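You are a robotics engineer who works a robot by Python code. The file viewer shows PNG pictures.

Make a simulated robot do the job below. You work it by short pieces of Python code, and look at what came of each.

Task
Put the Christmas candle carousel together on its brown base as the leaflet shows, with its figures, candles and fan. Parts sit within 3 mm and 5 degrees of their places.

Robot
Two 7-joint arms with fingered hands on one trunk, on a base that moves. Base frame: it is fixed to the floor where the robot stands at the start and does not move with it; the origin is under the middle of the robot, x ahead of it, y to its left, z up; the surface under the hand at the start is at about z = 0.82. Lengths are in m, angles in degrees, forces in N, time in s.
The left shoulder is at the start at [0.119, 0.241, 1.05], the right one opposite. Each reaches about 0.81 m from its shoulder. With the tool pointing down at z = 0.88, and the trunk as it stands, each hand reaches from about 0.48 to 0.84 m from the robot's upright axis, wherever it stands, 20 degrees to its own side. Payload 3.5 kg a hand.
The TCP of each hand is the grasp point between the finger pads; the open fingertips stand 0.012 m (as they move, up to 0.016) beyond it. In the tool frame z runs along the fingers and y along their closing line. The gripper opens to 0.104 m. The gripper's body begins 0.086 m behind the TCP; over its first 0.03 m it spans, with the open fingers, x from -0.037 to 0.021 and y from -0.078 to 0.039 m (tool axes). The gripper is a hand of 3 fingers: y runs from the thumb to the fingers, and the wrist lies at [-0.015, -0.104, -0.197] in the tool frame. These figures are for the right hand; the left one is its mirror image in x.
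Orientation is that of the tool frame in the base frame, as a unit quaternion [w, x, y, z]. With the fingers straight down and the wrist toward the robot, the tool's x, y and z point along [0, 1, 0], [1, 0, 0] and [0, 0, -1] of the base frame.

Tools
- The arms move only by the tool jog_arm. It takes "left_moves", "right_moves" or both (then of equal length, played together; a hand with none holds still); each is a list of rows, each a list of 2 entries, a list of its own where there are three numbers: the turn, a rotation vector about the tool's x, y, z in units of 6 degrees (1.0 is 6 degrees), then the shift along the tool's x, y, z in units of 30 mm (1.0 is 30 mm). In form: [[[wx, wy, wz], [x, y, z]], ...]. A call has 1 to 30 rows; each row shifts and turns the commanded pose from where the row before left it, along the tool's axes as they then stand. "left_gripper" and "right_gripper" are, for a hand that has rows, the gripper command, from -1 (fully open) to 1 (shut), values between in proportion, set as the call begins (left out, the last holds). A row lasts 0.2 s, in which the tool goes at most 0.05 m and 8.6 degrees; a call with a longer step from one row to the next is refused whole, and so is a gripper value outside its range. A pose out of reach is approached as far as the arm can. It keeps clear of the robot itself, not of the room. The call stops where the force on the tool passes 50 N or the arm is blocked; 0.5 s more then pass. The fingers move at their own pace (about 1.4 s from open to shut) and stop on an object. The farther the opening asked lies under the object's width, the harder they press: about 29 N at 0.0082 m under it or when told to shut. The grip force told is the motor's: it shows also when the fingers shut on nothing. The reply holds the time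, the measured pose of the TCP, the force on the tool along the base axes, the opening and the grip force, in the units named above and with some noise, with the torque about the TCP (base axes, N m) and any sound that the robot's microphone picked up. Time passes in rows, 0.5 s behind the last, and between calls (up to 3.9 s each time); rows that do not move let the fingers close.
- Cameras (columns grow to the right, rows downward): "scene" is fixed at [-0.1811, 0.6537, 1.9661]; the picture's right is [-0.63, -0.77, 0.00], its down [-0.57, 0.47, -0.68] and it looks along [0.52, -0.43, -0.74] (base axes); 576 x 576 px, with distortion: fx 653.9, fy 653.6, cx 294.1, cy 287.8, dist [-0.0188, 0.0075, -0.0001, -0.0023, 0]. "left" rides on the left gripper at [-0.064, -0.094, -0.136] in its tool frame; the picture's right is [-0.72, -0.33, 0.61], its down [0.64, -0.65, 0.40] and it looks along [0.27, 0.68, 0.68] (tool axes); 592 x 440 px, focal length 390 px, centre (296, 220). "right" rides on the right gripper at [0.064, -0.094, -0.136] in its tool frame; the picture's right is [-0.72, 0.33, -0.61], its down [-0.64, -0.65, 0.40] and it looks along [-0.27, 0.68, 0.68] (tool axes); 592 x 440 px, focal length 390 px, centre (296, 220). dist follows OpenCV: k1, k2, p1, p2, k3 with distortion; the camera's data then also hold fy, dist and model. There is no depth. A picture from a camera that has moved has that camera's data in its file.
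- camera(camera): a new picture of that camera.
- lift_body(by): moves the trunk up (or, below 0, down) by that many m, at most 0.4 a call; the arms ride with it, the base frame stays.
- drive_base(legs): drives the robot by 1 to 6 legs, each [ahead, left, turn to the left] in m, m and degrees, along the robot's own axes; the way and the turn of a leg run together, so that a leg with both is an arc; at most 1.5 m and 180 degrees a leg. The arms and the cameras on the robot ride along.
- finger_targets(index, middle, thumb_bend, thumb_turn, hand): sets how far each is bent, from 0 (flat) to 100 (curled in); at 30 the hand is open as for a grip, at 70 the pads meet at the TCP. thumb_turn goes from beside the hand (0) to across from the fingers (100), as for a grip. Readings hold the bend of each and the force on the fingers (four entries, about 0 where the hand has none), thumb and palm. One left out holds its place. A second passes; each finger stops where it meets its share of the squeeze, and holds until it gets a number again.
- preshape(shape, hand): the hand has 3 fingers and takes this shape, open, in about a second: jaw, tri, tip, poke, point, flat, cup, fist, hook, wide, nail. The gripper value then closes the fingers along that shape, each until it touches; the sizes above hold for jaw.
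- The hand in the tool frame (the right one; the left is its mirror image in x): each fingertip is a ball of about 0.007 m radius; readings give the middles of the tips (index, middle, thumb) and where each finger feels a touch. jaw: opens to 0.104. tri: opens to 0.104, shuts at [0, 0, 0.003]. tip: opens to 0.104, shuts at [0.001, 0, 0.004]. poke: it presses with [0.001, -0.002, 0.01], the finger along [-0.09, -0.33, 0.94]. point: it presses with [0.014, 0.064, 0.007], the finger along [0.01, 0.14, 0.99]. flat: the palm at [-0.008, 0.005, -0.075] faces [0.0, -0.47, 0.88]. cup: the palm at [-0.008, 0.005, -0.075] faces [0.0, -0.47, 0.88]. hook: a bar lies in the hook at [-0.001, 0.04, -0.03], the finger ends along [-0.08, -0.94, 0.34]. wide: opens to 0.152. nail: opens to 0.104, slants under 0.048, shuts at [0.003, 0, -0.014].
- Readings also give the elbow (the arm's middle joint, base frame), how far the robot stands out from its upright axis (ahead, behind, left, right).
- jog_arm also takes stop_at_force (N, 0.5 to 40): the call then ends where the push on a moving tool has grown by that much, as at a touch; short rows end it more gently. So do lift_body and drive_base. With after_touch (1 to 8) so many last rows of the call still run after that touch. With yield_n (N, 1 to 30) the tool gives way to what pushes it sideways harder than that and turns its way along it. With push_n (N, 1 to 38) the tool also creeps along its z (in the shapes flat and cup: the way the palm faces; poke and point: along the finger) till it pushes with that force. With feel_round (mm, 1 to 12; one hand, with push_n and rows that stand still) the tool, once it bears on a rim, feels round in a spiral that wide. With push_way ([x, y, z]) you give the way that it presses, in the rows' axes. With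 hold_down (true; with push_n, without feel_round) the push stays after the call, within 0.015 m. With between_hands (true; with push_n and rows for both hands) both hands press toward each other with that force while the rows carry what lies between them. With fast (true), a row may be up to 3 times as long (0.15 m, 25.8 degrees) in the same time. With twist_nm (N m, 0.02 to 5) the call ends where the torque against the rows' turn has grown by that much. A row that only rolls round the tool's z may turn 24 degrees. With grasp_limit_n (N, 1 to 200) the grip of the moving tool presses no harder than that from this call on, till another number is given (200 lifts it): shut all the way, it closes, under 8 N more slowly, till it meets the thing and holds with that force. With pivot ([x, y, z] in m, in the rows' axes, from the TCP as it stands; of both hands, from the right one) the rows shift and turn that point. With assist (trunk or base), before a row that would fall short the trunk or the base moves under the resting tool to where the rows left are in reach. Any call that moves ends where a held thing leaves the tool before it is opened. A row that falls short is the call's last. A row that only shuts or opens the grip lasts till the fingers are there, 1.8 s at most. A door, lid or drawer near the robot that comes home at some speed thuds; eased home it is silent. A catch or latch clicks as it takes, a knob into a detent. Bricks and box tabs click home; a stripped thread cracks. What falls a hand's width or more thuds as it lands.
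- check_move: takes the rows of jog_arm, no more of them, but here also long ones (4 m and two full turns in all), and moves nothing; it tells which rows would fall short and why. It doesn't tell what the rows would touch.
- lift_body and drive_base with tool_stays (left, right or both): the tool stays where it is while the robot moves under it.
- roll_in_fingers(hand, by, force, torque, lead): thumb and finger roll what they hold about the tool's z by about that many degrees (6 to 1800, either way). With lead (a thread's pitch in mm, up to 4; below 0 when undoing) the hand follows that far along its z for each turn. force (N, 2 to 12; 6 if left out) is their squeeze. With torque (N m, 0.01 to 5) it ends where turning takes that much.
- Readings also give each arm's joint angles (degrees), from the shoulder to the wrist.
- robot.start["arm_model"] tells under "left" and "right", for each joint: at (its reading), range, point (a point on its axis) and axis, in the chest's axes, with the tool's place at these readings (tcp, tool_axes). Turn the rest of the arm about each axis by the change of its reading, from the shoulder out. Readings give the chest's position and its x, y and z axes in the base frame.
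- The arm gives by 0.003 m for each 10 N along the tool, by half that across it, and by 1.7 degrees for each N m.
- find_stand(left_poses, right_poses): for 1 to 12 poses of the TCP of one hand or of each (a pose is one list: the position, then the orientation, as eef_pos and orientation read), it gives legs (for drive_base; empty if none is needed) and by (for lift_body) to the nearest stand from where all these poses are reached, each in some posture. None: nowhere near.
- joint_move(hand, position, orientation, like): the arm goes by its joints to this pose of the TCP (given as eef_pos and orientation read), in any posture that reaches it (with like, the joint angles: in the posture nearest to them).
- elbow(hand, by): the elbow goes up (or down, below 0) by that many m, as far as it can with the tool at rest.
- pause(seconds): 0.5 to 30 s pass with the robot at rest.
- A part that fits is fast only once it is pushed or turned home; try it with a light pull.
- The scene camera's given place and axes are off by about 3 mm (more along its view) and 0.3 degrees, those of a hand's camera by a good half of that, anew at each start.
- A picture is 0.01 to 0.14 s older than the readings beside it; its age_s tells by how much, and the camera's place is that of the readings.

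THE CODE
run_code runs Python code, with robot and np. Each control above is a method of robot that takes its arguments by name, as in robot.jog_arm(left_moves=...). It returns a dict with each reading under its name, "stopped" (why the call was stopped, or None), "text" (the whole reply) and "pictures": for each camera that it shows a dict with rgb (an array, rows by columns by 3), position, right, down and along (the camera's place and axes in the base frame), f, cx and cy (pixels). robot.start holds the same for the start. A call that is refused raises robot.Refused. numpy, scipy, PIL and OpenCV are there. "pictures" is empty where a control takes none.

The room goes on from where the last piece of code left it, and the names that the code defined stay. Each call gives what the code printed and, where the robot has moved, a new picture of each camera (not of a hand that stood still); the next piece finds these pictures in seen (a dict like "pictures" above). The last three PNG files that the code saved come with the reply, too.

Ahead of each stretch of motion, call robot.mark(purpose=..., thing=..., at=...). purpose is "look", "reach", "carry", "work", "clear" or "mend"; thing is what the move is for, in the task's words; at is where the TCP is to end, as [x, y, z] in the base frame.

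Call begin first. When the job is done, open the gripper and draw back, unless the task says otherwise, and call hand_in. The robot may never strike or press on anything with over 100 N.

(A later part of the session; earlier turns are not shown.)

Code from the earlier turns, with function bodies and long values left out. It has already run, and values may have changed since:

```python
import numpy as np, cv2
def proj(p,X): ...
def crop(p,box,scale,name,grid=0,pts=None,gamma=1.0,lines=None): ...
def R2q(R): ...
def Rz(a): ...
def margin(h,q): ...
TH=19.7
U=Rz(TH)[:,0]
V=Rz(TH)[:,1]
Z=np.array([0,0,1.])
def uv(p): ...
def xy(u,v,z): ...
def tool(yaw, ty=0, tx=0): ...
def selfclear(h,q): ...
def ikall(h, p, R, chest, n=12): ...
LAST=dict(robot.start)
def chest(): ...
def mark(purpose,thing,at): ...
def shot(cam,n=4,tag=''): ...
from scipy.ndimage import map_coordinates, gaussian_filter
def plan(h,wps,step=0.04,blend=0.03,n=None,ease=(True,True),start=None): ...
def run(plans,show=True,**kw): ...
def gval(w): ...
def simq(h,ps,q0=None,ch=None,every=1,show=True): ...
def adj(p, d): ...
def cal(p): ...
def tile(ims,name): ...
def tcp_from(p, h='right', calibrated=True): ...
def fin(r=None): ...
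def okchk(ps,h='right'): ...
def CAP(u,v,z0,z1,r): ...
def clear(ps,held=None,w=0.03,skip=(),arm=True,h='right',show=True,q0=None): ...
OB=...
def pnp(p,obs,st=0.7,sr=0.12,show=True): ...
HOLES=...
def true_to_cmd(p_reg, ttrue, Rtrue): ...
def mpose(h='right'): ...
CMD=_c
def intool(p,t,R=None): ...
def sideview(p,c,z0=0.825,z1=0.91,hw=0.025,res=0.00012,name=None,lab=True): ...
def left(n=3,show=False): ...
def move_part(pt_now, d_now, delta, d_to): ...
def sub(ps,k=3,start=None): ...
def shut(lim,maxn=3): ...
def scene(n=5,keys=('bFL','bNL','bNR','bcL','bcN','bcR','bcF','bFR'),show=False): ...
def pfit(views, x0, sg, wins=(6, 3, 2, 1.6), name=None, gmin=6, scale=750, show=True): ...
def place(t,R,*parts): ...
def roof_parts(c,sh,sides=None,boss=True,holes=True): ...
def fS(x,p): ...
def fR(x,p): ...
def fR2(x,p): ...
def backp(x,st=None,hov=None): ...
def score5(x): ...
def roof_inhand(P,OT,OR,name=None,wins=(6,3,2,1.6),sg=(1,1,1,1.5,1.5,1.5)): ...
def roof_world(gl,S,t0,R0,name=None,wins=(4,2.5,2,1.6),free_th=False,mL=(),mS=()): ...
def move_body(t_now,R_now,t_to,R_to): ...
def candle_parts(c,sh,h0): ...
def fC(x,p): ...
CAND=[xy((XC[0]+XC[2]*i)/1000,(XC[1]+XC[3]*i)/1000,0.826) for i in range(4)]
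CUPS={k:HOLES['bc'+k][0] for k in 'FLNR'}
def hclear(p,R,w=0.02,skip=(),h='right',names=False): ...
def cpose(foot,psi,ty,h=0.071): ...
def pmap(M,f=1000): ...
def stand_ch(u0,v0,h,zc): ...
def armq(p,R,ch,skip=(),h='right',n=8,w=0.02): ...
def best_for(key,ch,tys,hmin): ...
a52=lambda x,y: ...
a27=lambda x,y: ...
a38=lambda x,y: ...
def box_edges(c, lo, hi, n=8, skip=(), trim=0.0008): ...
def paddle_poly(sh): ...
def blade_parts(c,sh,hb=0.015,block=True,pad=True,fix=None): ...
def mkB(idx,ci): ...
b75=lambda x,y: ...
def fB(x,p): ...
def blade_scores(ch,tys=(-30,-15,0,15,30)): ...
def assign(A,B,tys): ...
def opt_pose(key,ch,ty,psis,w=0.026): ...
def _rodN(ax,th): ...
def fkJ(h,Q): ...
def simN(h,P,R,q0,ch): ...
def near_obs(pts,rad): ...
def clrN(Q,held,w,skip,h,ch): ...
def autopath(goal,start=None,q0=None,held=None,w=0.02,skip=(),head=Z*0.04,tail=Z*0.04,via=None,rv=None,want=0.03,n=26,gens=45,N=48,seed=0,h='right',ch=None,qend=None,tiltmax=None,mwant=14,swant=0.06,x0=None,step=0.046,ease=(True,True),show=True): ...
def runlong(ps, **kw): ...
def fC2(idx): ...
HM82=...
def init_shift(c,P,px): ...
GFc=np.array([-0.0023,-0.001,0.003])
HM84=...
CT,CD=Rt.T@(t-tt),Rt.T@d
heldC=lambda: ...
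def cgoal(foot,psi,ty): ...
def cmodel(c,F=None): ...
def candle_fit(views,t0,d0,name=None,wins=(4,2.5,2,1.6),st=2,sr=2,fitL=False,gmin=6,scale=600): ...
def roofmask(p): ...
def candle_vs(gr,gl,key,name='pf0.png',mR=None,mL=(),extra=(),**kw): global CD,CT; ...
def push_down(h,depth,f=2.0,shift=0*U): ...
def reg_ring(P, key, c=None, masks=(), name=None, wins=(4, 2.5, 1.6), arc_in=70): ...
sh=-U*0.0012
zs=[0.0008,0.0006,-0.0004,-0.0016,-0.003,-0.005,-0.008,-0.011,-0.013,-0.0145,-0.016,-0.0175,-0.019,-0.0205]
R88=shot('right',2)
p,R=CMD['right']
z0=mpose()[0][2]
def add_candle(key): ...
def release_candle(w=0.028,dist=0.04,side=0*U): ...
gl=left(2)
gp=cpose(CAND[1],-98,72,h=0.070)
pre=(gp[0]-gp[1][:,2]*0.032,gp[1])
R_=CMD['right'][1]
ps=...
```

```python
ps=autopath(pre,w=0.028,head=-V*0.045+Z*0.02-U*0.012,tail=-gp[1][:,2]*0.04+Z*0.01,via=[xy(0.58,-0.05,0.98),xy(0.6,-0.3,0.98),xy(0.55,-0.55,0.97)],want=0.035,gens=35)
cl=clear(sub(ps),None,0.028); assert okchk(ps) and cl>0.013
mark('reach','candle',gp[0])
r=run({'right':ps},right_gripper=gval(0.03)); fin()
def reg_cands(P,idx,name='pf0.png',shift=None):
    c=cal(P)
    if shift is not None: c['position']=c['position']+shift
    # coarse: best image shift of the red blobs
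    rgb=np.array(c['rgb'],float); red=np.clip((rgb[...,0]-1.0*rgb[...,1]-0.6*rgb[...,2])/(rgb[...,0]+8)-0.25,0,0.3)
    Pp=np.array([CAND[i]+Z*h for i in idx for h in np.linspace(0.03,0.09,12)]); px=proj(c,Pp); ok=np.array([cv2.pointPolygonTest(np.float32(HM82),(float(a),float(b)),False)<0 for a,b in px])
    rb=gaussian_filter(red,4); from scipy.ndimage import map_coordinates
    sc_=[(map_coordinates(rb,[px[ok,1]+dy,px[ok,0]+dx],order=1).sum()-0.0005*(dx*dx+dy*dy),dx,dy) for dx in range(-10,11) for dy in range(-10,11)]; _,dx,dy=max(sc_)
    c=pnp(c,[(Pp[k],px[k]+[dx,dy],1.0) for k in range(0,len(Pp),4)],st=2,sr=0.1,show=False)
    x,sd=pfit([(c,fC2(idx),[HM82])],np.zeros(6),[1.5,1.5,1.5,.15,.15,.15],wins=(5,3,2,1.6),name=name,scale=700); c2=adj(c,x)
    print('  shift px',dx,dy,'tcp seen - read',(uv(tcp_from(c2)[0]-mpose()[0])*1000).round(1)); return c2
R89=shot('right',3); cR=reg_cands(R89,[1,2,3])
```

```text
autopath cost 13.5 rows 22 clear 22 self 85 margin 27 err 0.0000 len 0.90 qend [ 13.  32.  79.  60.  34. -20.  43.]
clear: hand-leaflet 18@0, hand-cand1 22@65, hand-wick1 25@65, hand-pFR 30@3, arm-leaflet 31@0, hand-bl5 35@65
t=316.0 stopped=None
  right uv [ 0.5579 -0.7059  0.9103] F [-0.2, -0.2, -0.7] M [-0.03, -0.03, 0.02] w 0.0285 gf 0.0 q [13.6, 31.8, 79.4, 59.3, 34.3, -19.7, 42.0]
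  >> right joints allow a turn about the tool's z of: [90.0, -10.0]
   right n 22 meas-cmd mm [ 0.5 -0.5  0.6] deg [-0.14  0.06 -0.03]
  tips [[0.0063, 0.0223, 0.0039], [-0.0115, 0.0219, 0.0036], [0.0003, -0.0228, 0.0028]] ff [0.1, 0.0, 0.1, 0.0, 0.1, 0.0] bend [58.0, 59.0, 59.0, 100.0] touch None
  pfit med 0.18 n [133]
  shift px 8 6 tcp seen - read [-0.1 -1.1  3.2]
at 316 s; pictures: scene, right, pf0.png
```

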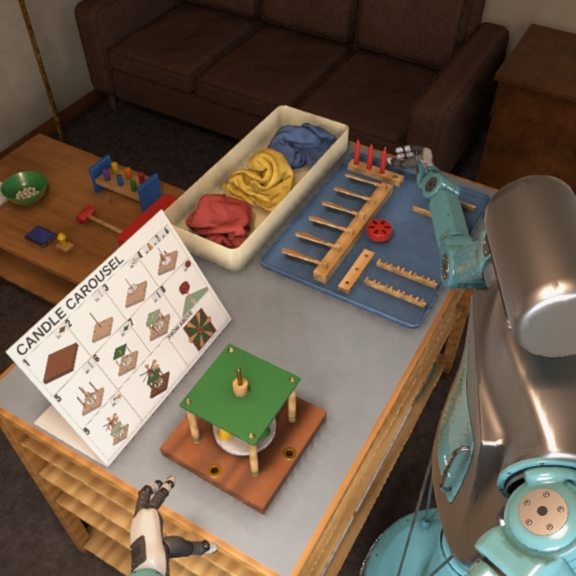

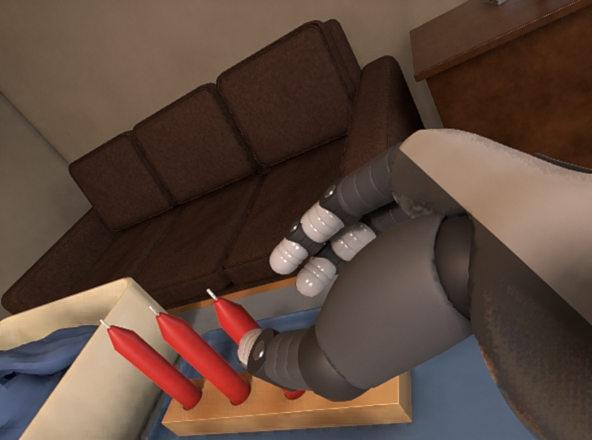

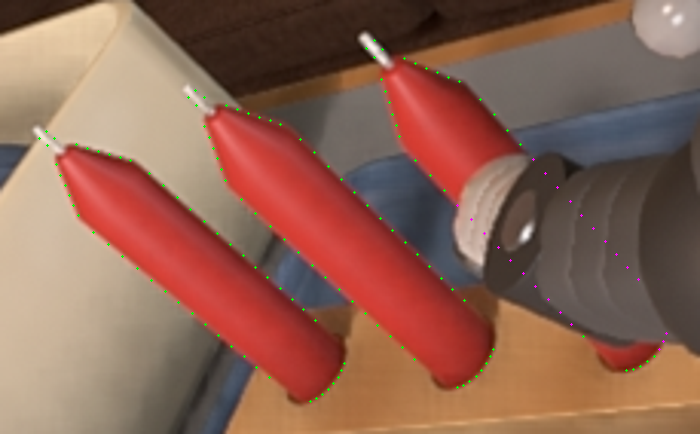

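```python
def grab_candle(i,gp,cR,idx,lim=5,key='R',lift=0.036):
    global CT,CD
    gg=true_to_cmd(cR,*gp); sh=cR['position']-cal(Rpre)['position']
    ps=plan('right',[(gg[0]-gg[1][:,2]*0.016,gg[1]),gg],n=4,blend=0.008)
    r=run({'right':ps},stop_at_force=2.5); assert not r['stopped']
    P=shot('right',2); c=cal(P); c['position']=c['position']+sh
    x,sd=pfit([(c,fC2(idx),[HM82])],np.zeros(6),[1.5,1.5,1.5,.2,.2,.2],wins=(5,3,2,1.6),name='pf1.png',scale=600); c=adj(c,x); gpt=intool(c,CAND[i]+Z*0.07); print('  grasp pt in tool',(gpt*1000).round(1))
    assert np.abs(gpt-GFc).max()<0.0025
    tt,Rt=tcp_from(c); CT,CD=Rt.T@(CAND[i]-tt),Rt.T@Z
    shut(lim); mark('carry','candle',CUPS[key]+Z*0.05); p,R=CMD['right']
    r=run({'right':[(p+Z*z,R) for z in (0.002,0.006,0.011,0.016,0.021,0.028,lift)]},stop_at_force=3); fin()
    OB.pop('cand%d'%i); OB.pop('wick%d'%i); return sh
Rpre=R89; gp=cpose(CAND[1],-98,75,h=0.070); print(hclear(*gp,w=0.028,skip=('cand1','wick1'),names=True))
sh=grab_candle(1,gp,cR,[1,2,3])
R90=shot('right',3); S=scene(4)
c=cal(R90); c['position']=c['position']+sh
x,sd=pfit([(c,fC2([2,3]),[HM84])],np.zeros(6),[1.5,1.5,1.5,.2,.2,.2],wins=(5,3,2,1.6)); c=adj(c,x)
tt,Rt=tcp_from(c); t,d=candle_fit([(c,[HM84]),(S,[])],tt+Rt@CT,Rt@CD,'pf0.png',wins=(7,4,2.5,1.6))
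print(CT*1000); CT,CD=Rt.T@(t-tt),Rt.T@d; print(CT*1000,np.degrees(uv(d)[:2]),'grasp pt',(CT+CD*0.07)*1000)
```

```text
(np.float64(0.025539666881009664), 'cand2')
t=317.7 stopped=None
  right uv [ 0.5888 -0.709   0.8958] F [0.1, -1.2, 0.3] M [0.01, 0.04, -0.01] w 0.0285 gf 0.1 q [11.3, 38.9, 66.5, 44.3, 50.9, -6.1, 39.5]
  >> right joints allow a turn about the tool's z of: [80.0, 0.0]
   right n 4 meas-cmd mm [ 1.4 -0.3  0.6] deg [-0.17  0.23  0.25]
  pfit med 0.15 n [118]
  grasp pt in tool [-2.1 -0.6  2.5]
t=319.2 stopped=None
  right uv [ 0.5886 -0.7089  0.8958] F [0.0, 0.6, 0.4] M [0.02, 0.01, 0.0] w 0.006 gf 4.7 q [11.3, 38.9, 66.7, 44.4, 50.8, -6.3, 39.5]
  >> right joints allow a turn about the tool's z of: [80.0, 0.0]
   right n 2 meas-cmd mm [ 0.7 -0.4  0.9] deg [-0.08  0.12  0.21]
  tips [[0.006, 0.0093, 0.0051], [-0.0112, 0.0095, 0.0045], [-0.0001, -0.0153, 0.0025]] ff [4.9, 1.0, 0.1, 0.0, 6.0, 0.0] bend [67.0, 67.0, 67.0, 100.0] touch [[0.0048, 0.004, 0.0041], [-0.0105, 0.0051, 0.0062], [-0.0008, -0.009, 0.0043]]
t=321.2 stopped=None
  right uv [ 0.588  -0.7088  0.9314] F [0.3, 0.8, -0.8] M [-0.01, 0.02, 0.01] w 0.0053 gf 4.9 q [18.6, 35.3, 77.8, 54.8, 33.9, -17.8, 41.1]
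  >> right joints allow a turn about the tool's z of: [80.0, -10.0]
   right n 7 meas-cmd mm [ 0.4 -0.1  0.1] deg [-0.06  0.23  0.18]
  tips [[0.0076, 0.0092, 0.0049], [-0.0112, 0.0095, 0.0045], [-0.0001, -0.0153, 0.0025]] ff [4.6, 1.6, 0.0, 0.1, 6.3, 0.1] bend [67.0, 67.0, 67.0, 100.0] touch [[0.0061, 0.0041, 0.0046], [-0.0118, 0.0047, 0.0059], [0.0005, -0.0087, 0.0039]]
  pfit med 0.17 n [98]
  pfit med 0.12 n [43, 80]
[-69.6448  -0.7667  20.7491]
[-69.0513  -0.0725  21.1422] [1.1858 1.8675] grasp pt [-1.2783 -2.6478  3.8162]
at 321 s; pictures: scene, right, pf1.png, pf0.png
```

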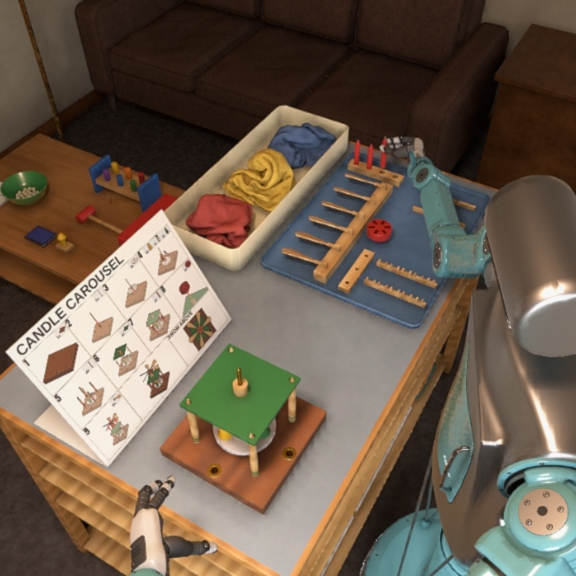

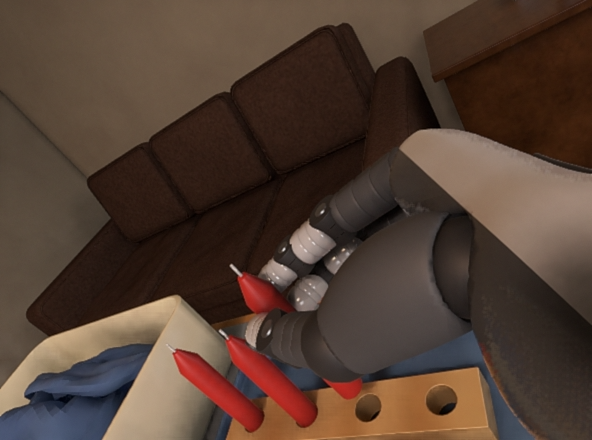

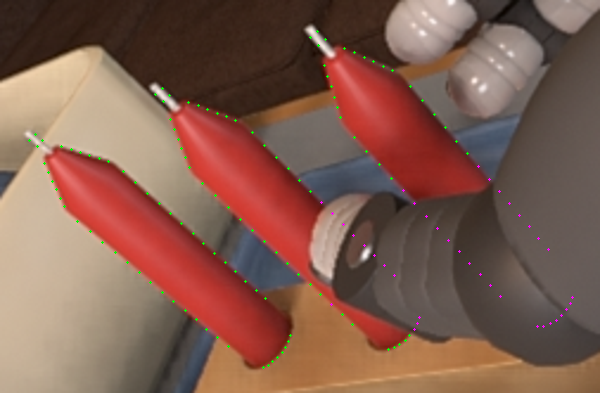

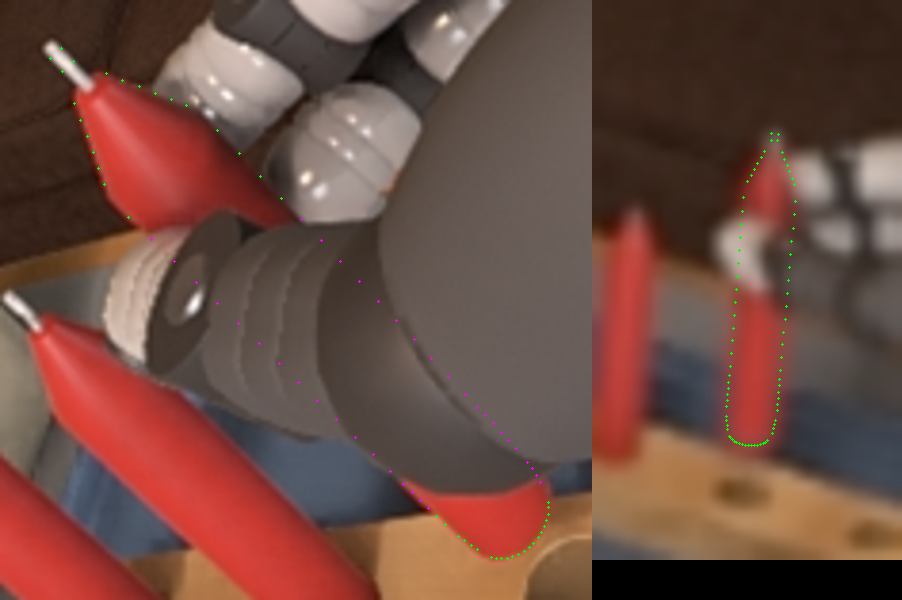

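```python
for ps_ in (10,20,30,40): 
    g=cgoal(CUPS['R']+Z*0.01,ps_,75); a=armq(*g,chest()); print(ps_,hclear(*cgoal(CUPS['R']-Z*0.023,ps_,75),w=0.028,names=True),hclear(*g,w=0.012,names=True),a)
g=cgoal(CUPS['R']+Z*0.010,20,75)
ps=autopath(g,held=heldC(),w=0.012,head=Z*0.06,tail=-g[1][:,2]*0.05+Z*0.02,via=[xy(0.58,-0.5,1.01),xy(0.58,-0.28,1.0),xy(0.53,-0.1,0.98)],tiltmax=(CD,20),want=0.028)
print(okchk(ps[:30])); simq('right',ps,every=4); clear(sub(ps),heldC(),0.012)
dn=[(g[0]-Z*z,g[1]) for z in (0.01,0.02,0.033)]; print(okchk(ps+dn))
```

```text
10 (np.float64(0.02947211633014668), 'base') (np.float64(0.033520351487275044), 'roof') (np.float64(29.894977099043615), array([ -0.7023,  32.7597, -10.3316, 114.105 ,  72.3905, -27.4269,  40.3671]), np.float64(29.894977099043615), np.float64(0.10743848739634636), np.float64(0.07773799706436567))
20 (np.float64(0.02947211633014668), 'base') (np.float64(0.0324919611538897), 'roof') (np.float64(37.146864962132895), array([  5.0443,  33.2024,  -9.6392, 106.8531,  90.9673, -37.8667,  22.9844]), np.float64(37.146864962132895), np.float64(0.10852777778837895), np.float64(0.07668232380069491))
30 (np.float64(0.024384266138530168), 'pFR') (np.float64(0.029005181166706865), 'roof') (np.float64(41.507327417945994), array([ 12.2212,  33.5483, -11.2767,  98.3871, 101.4113, -48.9567,  12.8915]), np.float64(45.612851135288906), np.float64(0.10917887902990998), np.float64(0.07645103346204005))
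40 (np.float64(0.017667948667031263), 'pFR') (np.float64(0.023101523578890882), 'pFR') (np.float64(41.598753605628936), array([ 20.4276,  33.2801, -14.6847,  88.7881, 107.9101, -60.0564,   5.6344]), np.float64(54.94356553024522), np.float64(0.10933125600938155), np.float64(0.0774802501779541))
autopath cost 11.6 rows 20 clear 10 self 61 margin 34 err 0.0000 len 0.82 qend [  5.  13.   7. 107.  78. -60.  20.]
True
0 [ 0.588 -0.705  0.949] [ 20.  34.  79.  60.  30. -22.  42.] err 0.000 self 0.119 elbow [ 0.26 -0.34  0.99]
4 [ 0.589 -0.544  0.975] [  1.  21.  67.  89.  59. -29.  31.] err 0.000 self 0.088 elbow [ 0.17 -0.31  0.94]
8 [ 0.583 -0.364  0.977] [ -8.  18.  56. 103.  76. -41.  26.] err 0.000 self 0.080 elbow [ 0.13 -0.31  0.94]
12 [ 0.56  -0.186  0.964] [ -6.  18.  39. 109.  82. -52.  24.] err 0.000 self 0.079 elbow [ 0.14 -0.3   0.94]
16 [ 0.501 -0.017  0.955] [  2.  19.  18. 110.  82. -60.  23.] err 0.000 self 0.077 elbow [ 0.17 -0.28  0.93]
19 [0.467 0.062 0.932] [  5.  13.   7. 107.  78. -59.  20.] err 0.000 self 0.062 elbow [ 0.18 -0.24  0.92]
clear: held-base 10@59, held-crack 21@0, held-roof 24@59, held-cand2 25@0, held-bl5 29@6, held-bl0 29@33
True
at 321 s; pictures: scene
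```

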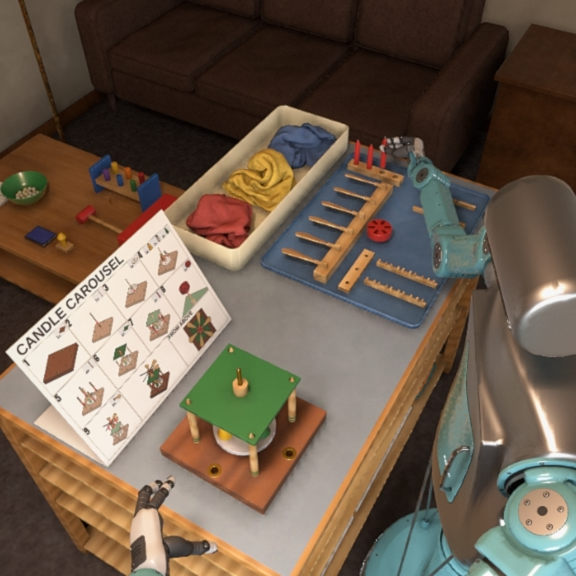

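```python
qs=simq('right',ps,show=False); clear(dn,None,0.012,q0=qs[-1])
r=run({'right':ps}); fin()
R91=shot('right',3); gl=left(3)
gr=reg_ring(R91,'R',masks=[HM84],name='pf1.png',wins=(6,3,1.6),arc_in=100)
tile([sideview(gl,CUPS['R'],0.84,0.96,hw=0.025,res=0.00015),sideview(gr,CUPS['R'],0.83,0.95,hw=0.025,res=0.00015)],'sv.png')
```

```text
clear: hand-base 30@2, hand-pFR 36@0, hand-disc2 37@2, hand-snow 40@2, hand-snowb 41@2, hand-roof 41@0
t=325.7 stopped=None
  right uv [0.4675 0.0624 0.9348] F [0.5, 0.0, -0.5] M [0.0, -0.01, 0.04] w 0.0044 gf 4.7 q [5.0, 13.1, 7.1, 106.6, 78.0, -59.3, 20.2]
  >> right joints allow a turn about the tool's z of: [170.0, -120.0]
   right n 20 meas-cmd mm [1.4 1.  1.6] deg [-0.   -0.24 -0.05]
  tips [[0.0076, 0.0092, 0.0049], [-0.0112, 0.0095, 0.0045], [-0.0001, -0.0151, 0.0037]] ff [4.5, 1.5, 0.0, 0.0, 6.0, 0.1] bend [67.0, 68.0, 67.0, 100.0] touch [[0.0064, 0.0033, 0.0052], [-0.0111, 0.0047, 0.0059], [0.0013, -0.0092, 0.0041]]
   ring reg [ 0.76  1.09  0.31 -0.    0.   -0.   13.41  7.35]
at 326 s; pictures: scene, right, pf1.png, sv.png
```

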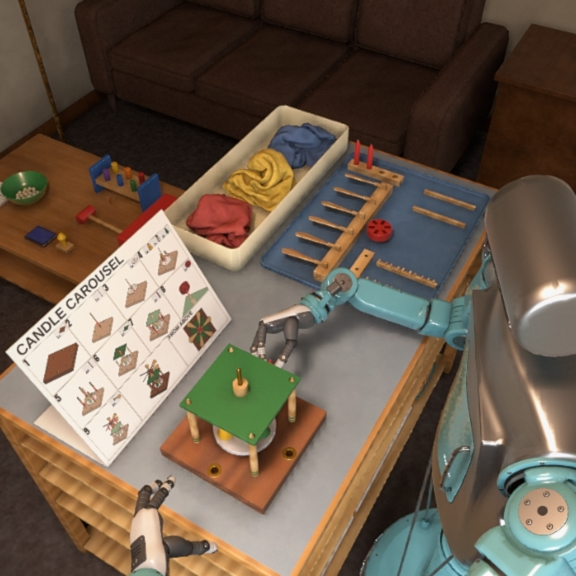

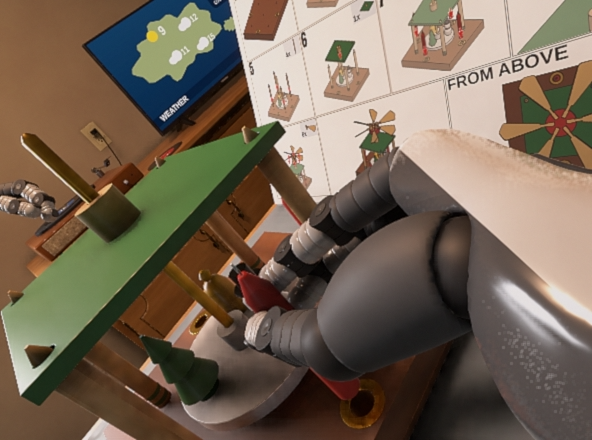

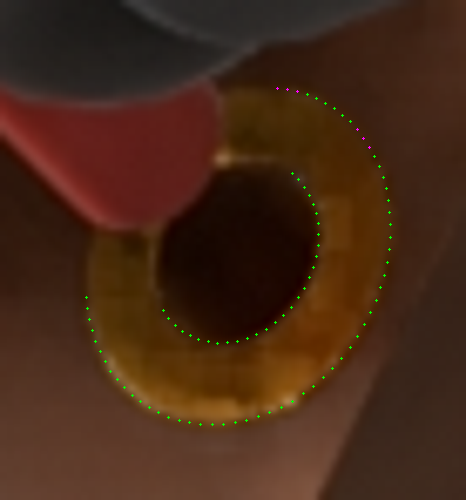

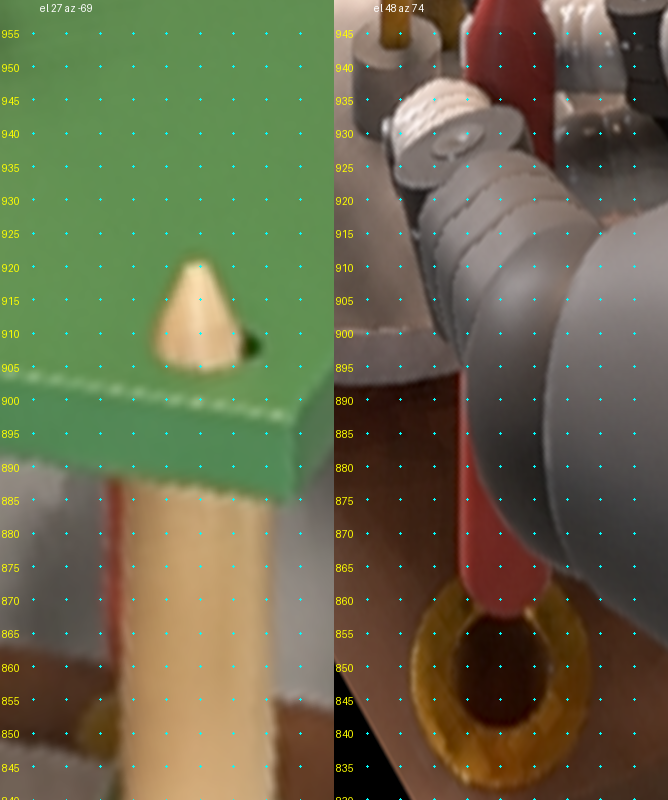

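```python
def postmask(p,key,r=0.0076):
    h_=HOLES[key][0]; P=np.array([h_+Z*z+r*np.array([np.cos(a),np.sin(a),0]) for z in (0,0.14) for a in np.linspace(0,6.28,24)]); return cv2.convexHull(np.float32(proj(p,P)))[:,0]
RING=np.array([13.35,7.35])
def redpic(p):
    q=dict(p); rgb=np.array(p['rgb'],float); k=(rgb[...,0]-rgb[...,1])/(rgb[...,0]+12); q['rgb']=np.dstack([np.clip(k,0,1)*330]*3)*0.577; return q
HM91=np.array([(258,268),(275,245),(330,178),(420,125),(592,170),(592,440),(530,440),(470,335),(400,368),(365,378),(352,383),(330,383),(312,374),(300,369),(262,354),(244,343),(243,322),(256,308),(275,304),(288,308),(293,306),(284,290),(272,280)])
CT1,CD1=CT.copy(),CD.copy()
t,d=candle_vs(gr,gl,'R',mR=HM91,mL=[roofmask(gl),postmask(gl,'bNL',0.0071)],wins=(4,2.5,2,1.6),st=1.5,sr=1.5)
```

```text
pfit med 0.19 n [47, 10]
  foot-cup [ 0.57  0.6  13.48] lean [ 0.3  -1.38] in tool [-67.5  -1.5  20.9] ty 74.1
at 326 s; pictures: pf0.png
```

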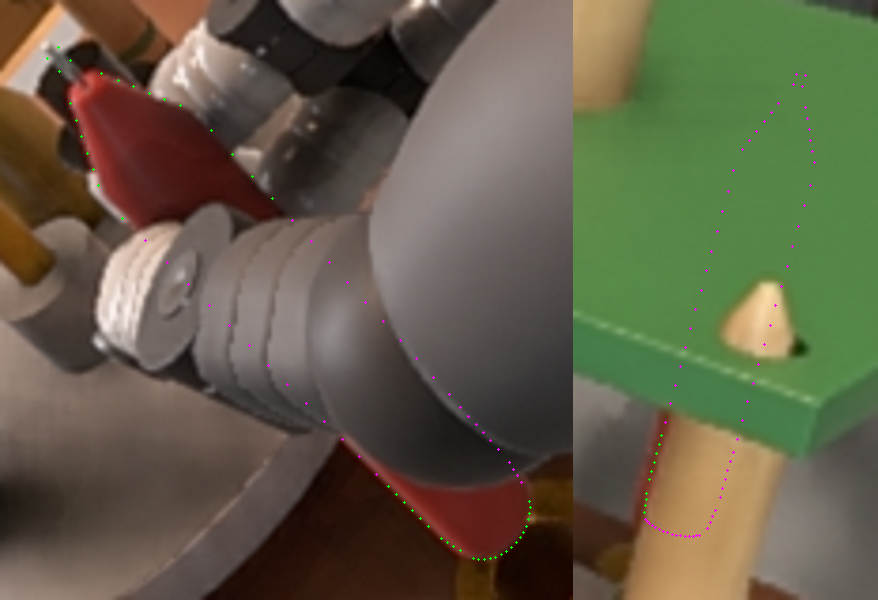

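```python
t=CUPS['R']+xy(1.3,2.5,10.9)/1000; d=xy(np.radians(0.2),np.radians(-1.8),1); d/=np.linalg.norm(d)
g=move_part(t,d,CUPS['R']+Z*0.0025-t,Z)
r=run({'right':plan('right',[g],n=3)},stop_at_force=2.5); fin()
R92=shot('right',4); gl=left(4)
gr=reg_ring(R92,'R',masks=[HM91],name=None,wins=(5,3,1.6),arc_in=70)
tile([sideview(gl,CUPS['R'],0.84,0.89,hw=0.02,res=0.00008),sideview(gr,CUPS['R'],0.83,0.88,hw=0.02,res=0.00008),sideview(gr,CUPS['R'],0.91,0.96,hw=0.02,res=0.00008)],'sv.png')
```

```text
t=326.6 stopped=None
  right uv [0.4668 0.0632 0.9243] F [0.6, 0.6, -1.0] M [0.01, 0.03, 0.0] w 0.0044 gf 5.3 q [4.4, 13.3, 6.7, 106.6, 76.8, -59.0, 20.0]
  >> right joints allow a turn about the tool's z of: [170.0, -160.0]
   right n 3 meas-cmd mm [1.1 0.8 0. ] deg [ 0.31 -0.14 -0.13]
  tips [[0.0076, 0.0092, 0.0049], [-0.0112, 0.0095, 0.0045], [-0.0001, -0.0151, 0.0037]] ff [4.5, 1.5, 0.0, 0.0, 6.0, 0.0] bend [67.0, 68.0, 67.0, 100.0] touch [[0.0059, 0.0037, 0.0051], [-0.0109, 0.0055, 0.0055], [0.0008, -0.0087, 0.0044]]
   ring reg [ 0.09 -1.23  0.54  0.    0.   -0.   13.46  7.39]
at 327 s; pictures: scene, right, sv.png
```

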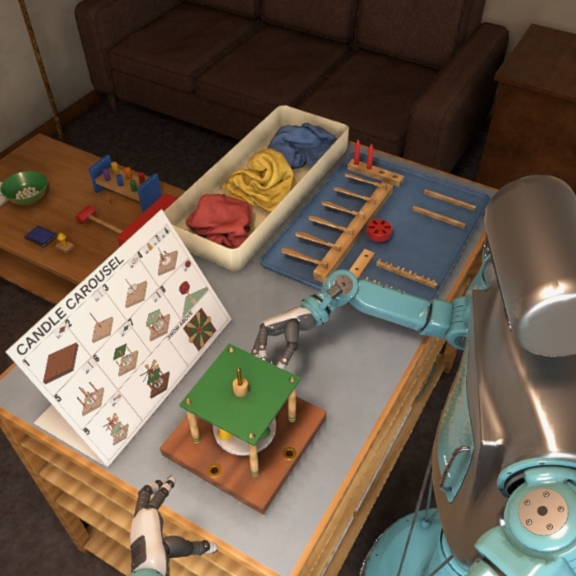

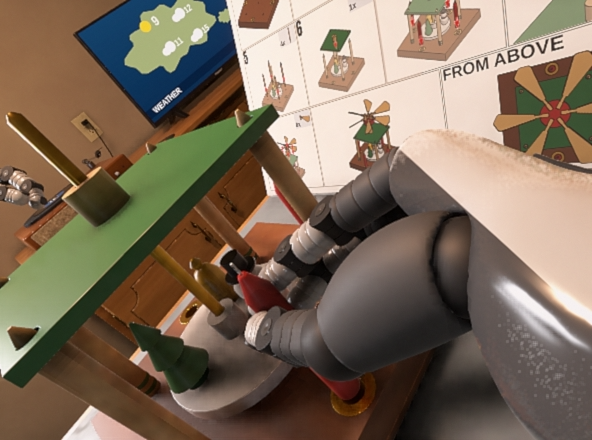

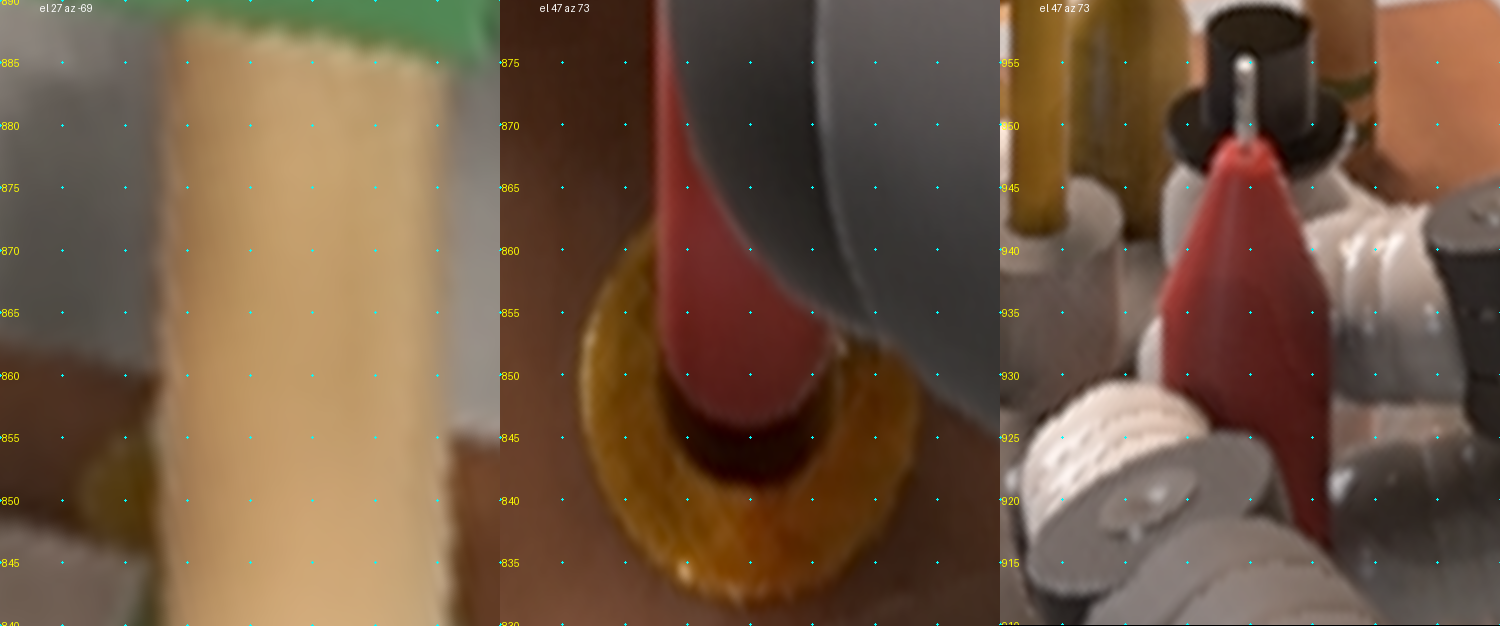

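```python
def push_down(h,depth,f=2.0,shift=0*U):
    p,R=CMD['right']; zs=[]; z=h
    while z>-depth+1e-6:
        s=0.0012 if z>-0.002 else (0.004 if z>-depth+0.008 else 0.0012); z=max(z-s,-depth); zs.append(z)
    z0=mpose()[0][2]; r=run({'right':[(p+shift+Z*(z-h),R) for z in zs]},stop_at_force=f); fin(); print('  went down %.1f mm'%((z0-mpose()[0][2])*1000)); return r
r=push_down(0.0025,0.025,shift=xy(0.0003,0,0))
R93=shot('right',2); crop(R93,(200,220,420,440),3.3,'r.png')
```

```text
t=330.1 stopped=stopped in row 14 (right hand): the force on the tool changed by as much as was asked; the commanded pose now lies on the row's line, as far along as the tool got
  right uv [0.4671 0.0627 0.9   ] F [-0.1, -0.3, 0.6] M [0.01, 0.01, 0.01] w 0.0044 gf 5.0 q [4.0, 12.4, 6.5, 102.0, 79.1, -57.8, 14.0]
  >> right joints allow a turn about the tool's z of: [180.0, -110.0] | stopped in row 14 (right hand): the force on the tool changed by as much as was asked; the commanded pose now lies on the row's line, as far along as the tool got
   right n 14 meas-cmd mm [1.  0.3 2.8] deg [ 0.36 -0.13 -0.09]
   (resync)
  tips [[0.0076, 0.0092, 0.0049], [-0.0112, 0.0095, 0.0045], [0.0005, -0.0152, 0.0033]] ff [4.7, 1.6, 0.0, 0.0, 6.2, 0.0] bend [67.0, 68.0, 67.0, 100.0] touch [[0.0064, 0.0039, 0.0053], [-0.0112, 0.0043, 0.0067], [0.0008, -0.0081, 0.0036]]
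  went down 24.7 mm
at 330 s; pictures: scene, right, r.png
```

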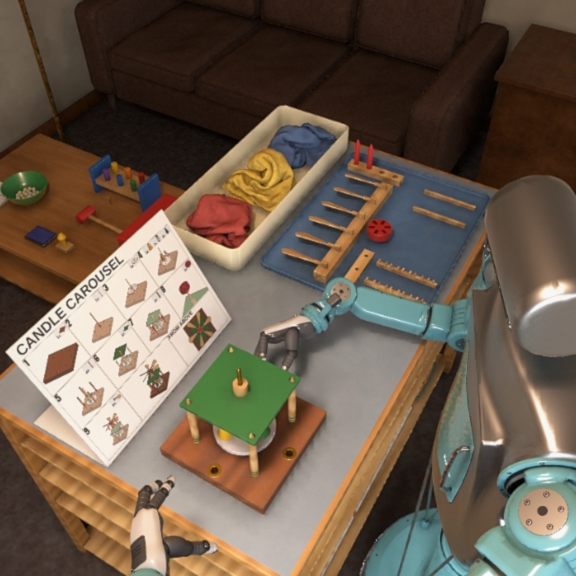

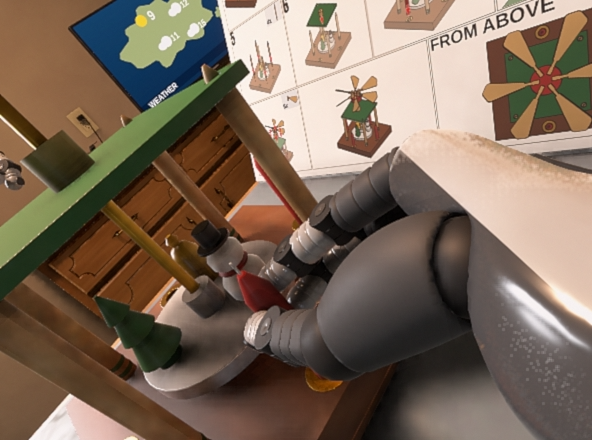

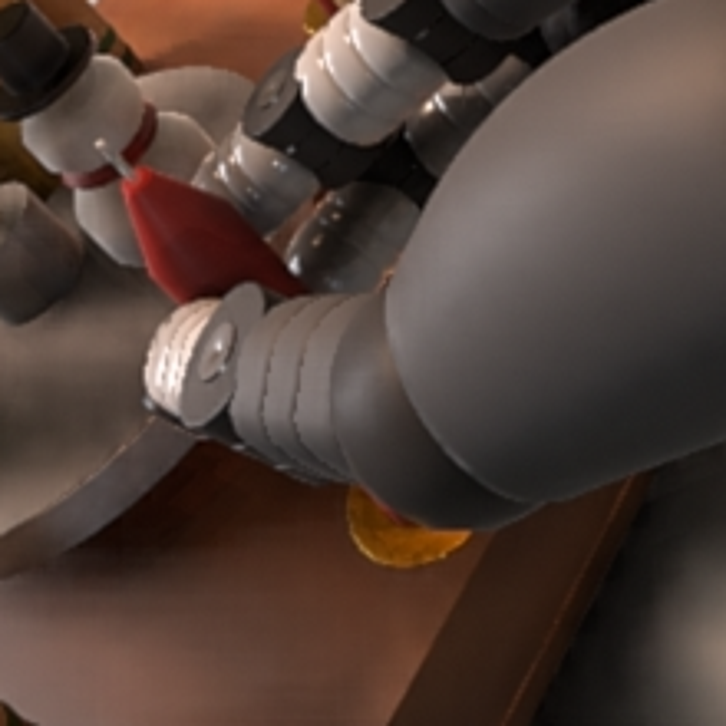

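```python
r=release_candle(side=Z*0.004); add_candle('R')
R94=shot('right',3); gr=reg_ring(R94,'R',masks=[HM82],wins=(5,3,1.6),arc_in=50)
sideview(gr,CUPS['R'],0.83,0.94,hw=0.02,res=0.00015,name='sv.png')
STB=(-0.018,-0.11,52,1.2185); chB=stand_ch(*STB)
def rideA2B(p,R=None,a=(-0.018,0.012,23),b=STB[:3]):
    Q=Rz(b[2]-a[2]); q=xy(b[0],b[1],0)+Q@(p-xy(a[0],a[1],0)); return q if R is None else (q,Q@R)
OBA={k:OB[k] for k in ('lfing','lthumb')}
for k,o in OBA.items(): OB[k]=('c',rideA2B(o[1]),rideA2B(o[2]),o[3])
def sols_at(p,R,ch,n=12): 
    o=[(min(margin('right',q).min(),30)+min(selfclear('right',q),0.08)*300,q) for sw,q in ikall('right',p,R,ch,n) if q[1]<90]
    return [max([s for s in o if np.sign(s[1][5])==sg],key=lambda s:s[0])[1] for sg in (-1,1) if any(np.sign(s[1][5])==sg for s in o)]
TYN=-57
for i,psi_ in ((2,51),(3,35)):
    gp=cpose(CAND[i],psi_,TYN,h=0.07); print(i,[q.round(0) for q in sols_at(gp[0]+Z*0.036,gp[1],chB)],hclear(*gp,w=0.028,skip=['cand2','wick2']+['cand%d'%i,'wick%d'%i],names=True))
for key,psis in (('L',(50,55,60)),('N',(90,110,130,145))):
    for psi_ in psis:
        gp=cpose(CUPS[key]-Z*0.023,psi_,TYN,h=0.07); gh=cpose(CUPS[key]+Z*0.01,psi_,TYN,h=0.07); print(key,psi_,[q.round(0) for q in sols_at(*gh,chB)],hclear(*gp,w=0.026,names=True),hclear(*gh,w=0.01,names=True))
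```

```text
clear: hand-base 30@0, hand-pFR 31@0, hand-disc2 35@0, hand-snow 37@0, hand-snowb 38@0, hand-pNR 47@0
t=332.3 stopped=None
  right uv [0.4806 0.0249 0.9151] F [-0.7, 0.1, 0.7] M [-0.02, -0.02, 0.02] w 0.0282 gf 0.0 q [4.1, 16.7, 10.5, 102.2, 83.7, -61.0, 14.7]
  >> right joints allow a turn about the tool's z of: [180.0, -100.0]
   right n 4 meas-cmd mm [-0.1 -1.3 -0.1] deg [ 0.31 -0.04 -0.1 ]
  tips [[0.0064, 0.0212, 0.0036], [-0.0113, 0.0199, 0.0042], [0.0005, -0.0216, 0.0033]] ff [0.1, 0.0, 0.0, 0.1, 0.0, 0.1] bend [59.0, 59.0, 59.0, 100.0] touch None
   ring reg [ 0.65 -0.41  0.26  0.    0.   -0.   13.41  7.38]
2 [array([ -31.,   40.,  114.,   46.,   79.,  -65., -139.]), array([ -31.,   40.,  114.,   46., -101.,   65.,   41.])] (np.float64(0.010535739959407795), 'cand3')
3 [array([ -15.,   41.,  112.,   57.,   52.,  -54., -120.]), array([ -15.,   41.,  112.,   57., -128.,   54.,   60.])] (np.float64(0.020222390500083547), 'basket')
L 50 [array([  93.,   -5., -122.,   61.,   47.,  -96.,   58.]), array([  93.,   -5., -122.,   61., -133.,   96., -122.])] (np.float64(0.019434057175351054), 'pNL') (np.float64(0.019976362968095015), 'roof')
L 55 [array([  94.,   -2., -122.,   68.,   44.,  -95.,   59.]), array([  94.,   -2., -122.,   68., -136.,   95., -121.])] (np.float64(0.01574114326107547), 'pNL') (np.float64(0.015078821118694994), 'roof')
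L 60 [array([  95.,    1., -122.,   74.,   41.,  -93.,   59.]), array([  95.,    1., -122.,   74., -139.,   93., -121.])] (np.float64(0.01018268084928101), 'pNL') (np.float64(0.01029669022479545), 'roof')
N 90 [array([ 34.,  22., -66., 126., -29., -99.,   0.]), array([ 108.,    2., -139.,  126., -150.,   99.,  -97.])] (np.float64(0.03283903428605295), 'base') (np.float64(0.03183361136633713), 'roof')
N 110 [array([ 24.,  32., -56., 134., -19., -76., -12.]), array([ 24.,  32., -56., 134., 161.,  76., 168.])] (np.float64(0.03283903428605295), 'base') (np.float64(0.034822593832805684), 'roof')
N 130 [array([  4.,  26., -26., 136.,  12., -56., -55.]), array([ 102.,   41., -139.,  136.,  161.,   64., -133.])] (np.float64(0.025190953095630873), 'pNR') (np.float64(0.027579057591373236), 'roof')
N 145 [array([  2.,  26., -14., 133.,  42., -55., -83.]), array([   2.,   26.,  -14.,  133., -138.,   55.,   97.])] (np.float64(0.015741143261075365), 'pNR') (np.float64(0.015168682528960673), 'roof')
at 332 s; pictures: scene, right, sv.png
```

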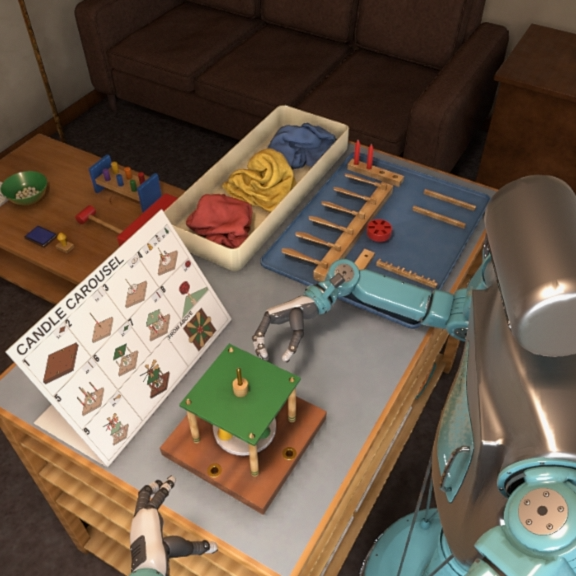

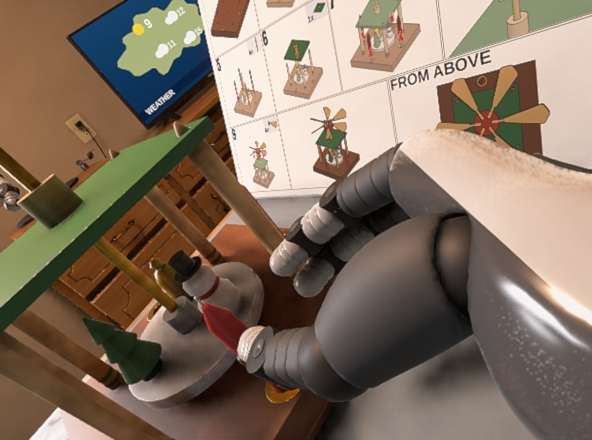

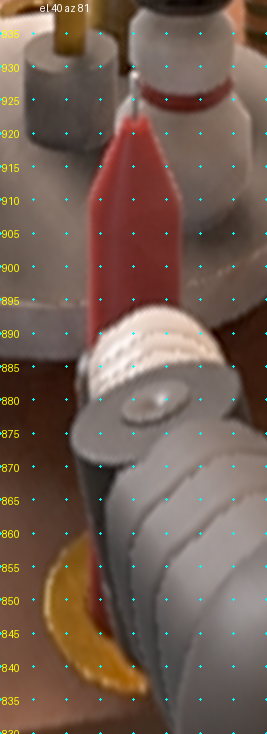

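```python
R_=tool(0,TYN); CDn=R_.T@Z; CTn=GFc-CDn*0.07; heldN=[(CTn+CDn*0.006,CTn+CDn*0.092,0.007)]
SK23=('cand2','wick2','cand3','wick3')
PL={}
gp2=cpose(CAND[2],51,TYN,h=0.07); st2=(gp2[0]+Z*0.036,gp2[1]); q2=sols_at(*st2,chB)[0]
for psi_ in (130,115):
    gh=cpose(CUPS['N']+Z*0.01,psi_,TYN,h=0.07)
    ps=autopath(gh,start=st2,q0=q2,ch=chB,held=heldN,w=0.012,skip=('cand2','wick2'),head=Z*0.06,tail=-gh[1][:,2]*0.03+Z*0.02,via=[xy(0.68,-0.5,1.0),xy(0.62,-0.25,1.0),xy(0.42,0.0,1.0)],tiltmax=(CDn,40),want=0.025); PL['N',psi_]=(ps,autopath.x)
    for q in simq('right',ps,q0=q2,ch=chB,every=4): pass
```

```text
autopath cost 19.4 rows 28 clear 10 self 69 margin 4 err 0.0000 len 1.20 qend [ -0.  17. -19. 136.  15. -58. -68.]
0 [ 0.627 -0.701  0.949] [ -32.   39.  114.   51.   78.  -66. -134.] err 0.000 self 0.128 elbow [ 0.29 -0.45  1.05]
4 [ 0.602 -0.541  0.993] [ -28.   27.  107.   88.   83.  -85. -110.] err 0.000 self 0.103 elbow [ 0.24 -0.43  1.01]
8 [ 0.573 -0.362  1.018] [-23.  26.  96. 105.  98. -98. -95.] err 0.000 self 0.101 elbow [ 0.25 -0.41  0.99]
12 [ 0.515 -0.191  1.041] [-16.  27.  78. 120. 110. -99. -84.] err 0.000 self 0.103 elbow [ 0.28 -0.38  0.98]
16 [ 0.439 -0.025  1.045] [ -4.  30.  45. 130. 107. -90. -77.] err 0.000 self 0.108 elbow [ 0.33 -0.33  0.97]
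20 [0.356 0.136 1.031] [ 18.  27.   3. 125.  89. -79. -75.] err 0.000 self 0.097 elbow [ 0.37 -0.23  0.96]
24 [0.338 0.167 0.976] [ 11.  22. -16. 139.  38. -71. -65.] err 0.000 self 0.080 elbow [ 0.32 -0.24  0.94]
27 [0.36  0.162 0.93 ] [ -0.  18. -20. 136.  15. -58. -67.] err 0.000 self 0.069 elbow [ 0.27 -0.27  0.92]
autopath cost 20.3 rows 31 clear 10 self 63 margin 5 err 0.0000 len 1.31 qend [  5.  19. -34. 136. -13. -65. -40.]
0 [ 0.626 -0.702  0.949] [ -32.   39.  114.   51.   78.  -66. -135.] err 0.000 self 0.128 elbow [ 0.29 -0.45  1.05]
4 [ 0.594 -0.558  1.015] [ -36.   32.  109.   84.   84.  -90. -111.] err 0.000 self 0.114 elbow [ 0.25 -0.46  1.05]
8 [ 0.606 -0.384  0.994] [ -30.   37.   90.   93.   93. -100. -103.] err 0.000 self 0.126 elbow [ 0.29 -0.44  1.04]
12 [ 0.545 -0.22   0.961] [-24.  35.  68. 113.  96. -99. -94.] err 0.000 self 0.119 elbow [ 0.29 -0.42  1.01]
16 [ 0.45  -0.07   0.938] [-16.  37.  38. 128.  91. -91. -80.] err 0.000 self 0.122 elbow [ 0.32 -0.38  0.99]
20 [0.349 0.076 0.922] [ 10.  35.  -5. 128.  76. -85. -66.] err 0.000 self 0.113 elbow [ 0.37 -0.28  0.97]
24 [0.288 0.184 0.931] [ 22.  20. -29. 130.  38. -81. -52.] err 0.000 self 0.076 elbow [ 0.34 -0.19  0.94]
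28 [0.335 0.167 0.945] [ 10.  18. -35. 139.  -4. -73. -43.] err 0.000 self 0.065 elbow [ 0.3  -0.23  0.93]
30 [0.36  0.163 0.93 ] [  5.  19. -34. 136. -13. -65. -40.] err 0.000 self 0.064 elbow [ 0.29 -0.25  0.93]
at 332 s; pictures: none, as the robot has not moved
```

```python
gp3=cpose(CAND[3],35,TYN,h=0.07); st3=(gp3[0]+Z*0.036,gp3[1]); q3=sols_at(*st3,chB)[0]
gh=cpose(CUPS['L']+Z*0.01,50,TYN,h=0.07)
ps=autopath(gh,start=st3,q0=q3,ch=chB,held=heldN,w=0.012,skip=SK23,head=Z*0.06,tail=V*0.025+Z*0.12,via=[xy(0.68,-0.45,1.03),xy(0.62,-0.1,1.12),xy(0.53,0.28,1.16)],tiltmax=(CDn,40),want=0.025,gens=60,n=32); PL['L']=(ps,autopath.x)
_=simq('right',ps,q0=q3,ch=chB,every=3)
```

```text
autopath cost 19.1 rows 29 clear 10 self 57 margin 8 err 0.0000 len 1.23 qend [  65.   -1.  -71.   61.  -10. -106.   29.]
0 [ 0.669 -0.699  0.949] [ -15.   41.  111.   61.   51.  -56. -116.] err 0.000 self 0.132 elbow [ 0.33 -0.41  1.02]
3 [ 0.688 -0.594  1.013] [-13.  41. 102.  82.  46. -77. -94.] err 0.000 self 0.133 elbow [ 0.34 -0.41  1.02]
6 [ 0.705 -0.464  1.05 ] [ -9.  45.  90.  94.  48. -92. -75.] err 0.000 self 0.141 elbow [ 0.36 -0.39  1.03]
9 [ 0.707 -0.332  1.081] [ -2.  51.  72. 103.  50. -99. -53.] err 0.000 self 0.150 elbow [ 0.4  -0.38  1.05]
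12 [ 0.69  -0.198  1.095] [   6.   59.   47.  113.   50. -100.  -27.] err 0.000 self 0.160 elbow [ 0.43 -0.36  1.08]
15 [ 0.669 -0.064  1.083] [ 33.  70.  -1. 113.  50. -93.   2.] err 0.000 self 0.170 elbow [ 0.48 -0.33  1.14]
18 [0.648 0.068 1.061] [  59.   49.  -29.  103.   32. -100.    6.] err 0.000 self 0.146 elbow [ 0.49 -0.2   1.11]
21 [0.614 0.198 1.037] [ 69.  28. -43.  83.  18. -97.  10.] err 0.000 self 0.117 elbow [ 0.46 -0.08  1.11]
24 [0.527 0.292 1.027] [  76.    5.  -58.   63.    1. -100.   18.] err 0.000 self 0.076 elbow [0.39 0.02 1.12]
27 [0.462 0.271 0.945] [  67.   -1.  -70.   62.   -9. -107.   28.] err 0.000 self 0.058 elbow [0.35 0.02 1.07]
28 [0.461 0.267 0.93 ] [  65.   -1.  -71.   61.  -10. -106.   29.] err 0.000 self 0.057 elbow [0.34 0.02 1.07]
at 332 s; pictures: none, as the robot has not moved
```

```python
A3=(-0.018,0.012,23)
x_,y_,hd_=LAST['robot x, y, heading']; A3=(*uv(np.array([x_,y_,0]))[:2],hd_-TH); print(A3)
def testB(p,R,b=STB[:3]):
    p2,R2=rideA2B(p,R,a=b,b=A3); r=robot.find_stand(right_poses=[list(map(float,p2))+R2q(R2)]); return r.get('legs'),r.get('by')
for nm,g_ in (('L hover',cpose(CUPS['L']+Z*0.01,50,TYN,0.07)),('L down',cpose(CUPS['L']-Z*0.023,50,TYN,0.07)),('L out',cpose(CUPS['L']+V*0.025+Z*0.0,50,TYN,0.07)),('L high',cpose(CUPS['L']+Z*0.1+V*0.02,50,TYN,0.07)),
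              ('N hover',cpose(CUPS['N']+Z*0.01,132,TYN,0.07)),('N down',cpose(CUPS['N']-Z*0.023,132,TYN,0.07)),('c2',gp2),('c3',gp3)):
    print(nm,testB(*g_))
gL=cpose(CUPS['L']-Z*0.023,50,TYN,0.07); back=(gL[0]-gL[1][:,2]*0.035,gL[1]); print('L back',testB(*back),[q.round(0) for q in sols_at(*back,chB)])
gN=cpose(CUPS['N']-Z*0.023,132,TYN,0.07); back=(gN[0]-gN[1][:,2]*0.035,gN[1]); print('N back',testB(*back),[q.round(0) for q in sols_at(*back,chB)])
```

```text
(np.float64(-0.01758096035068906), np.float64(0.011711952576214575), 23.099999999999998)
L hover ([], -0.2)
L down ([], -0.2)
L out ([], -0.2)
L high ([[0.075, 0.0, 0.0]], 0.0)
N hover ([], 0.0)
N down ([], 0.0)
c2 ([[0.0, -0.15, 0.0]], 0.0)
c3 ([[-0.075, -0.075, 0.0]], 0.0)
L back ([], -0.2) [array([  84.,   -9., -110.,   51.,   33.,  -98.,   51.]), array([  84.,   -9., -110.,   51., -147.,   98., -129.])]
N back ([], 0.0) [array([ -3.,  28., -26., 139.,  10., -52., -57.]), array([  83.,   50., -124.,  139.,  158.,   62., -148.])]
at 332 s; pictures: scene
```

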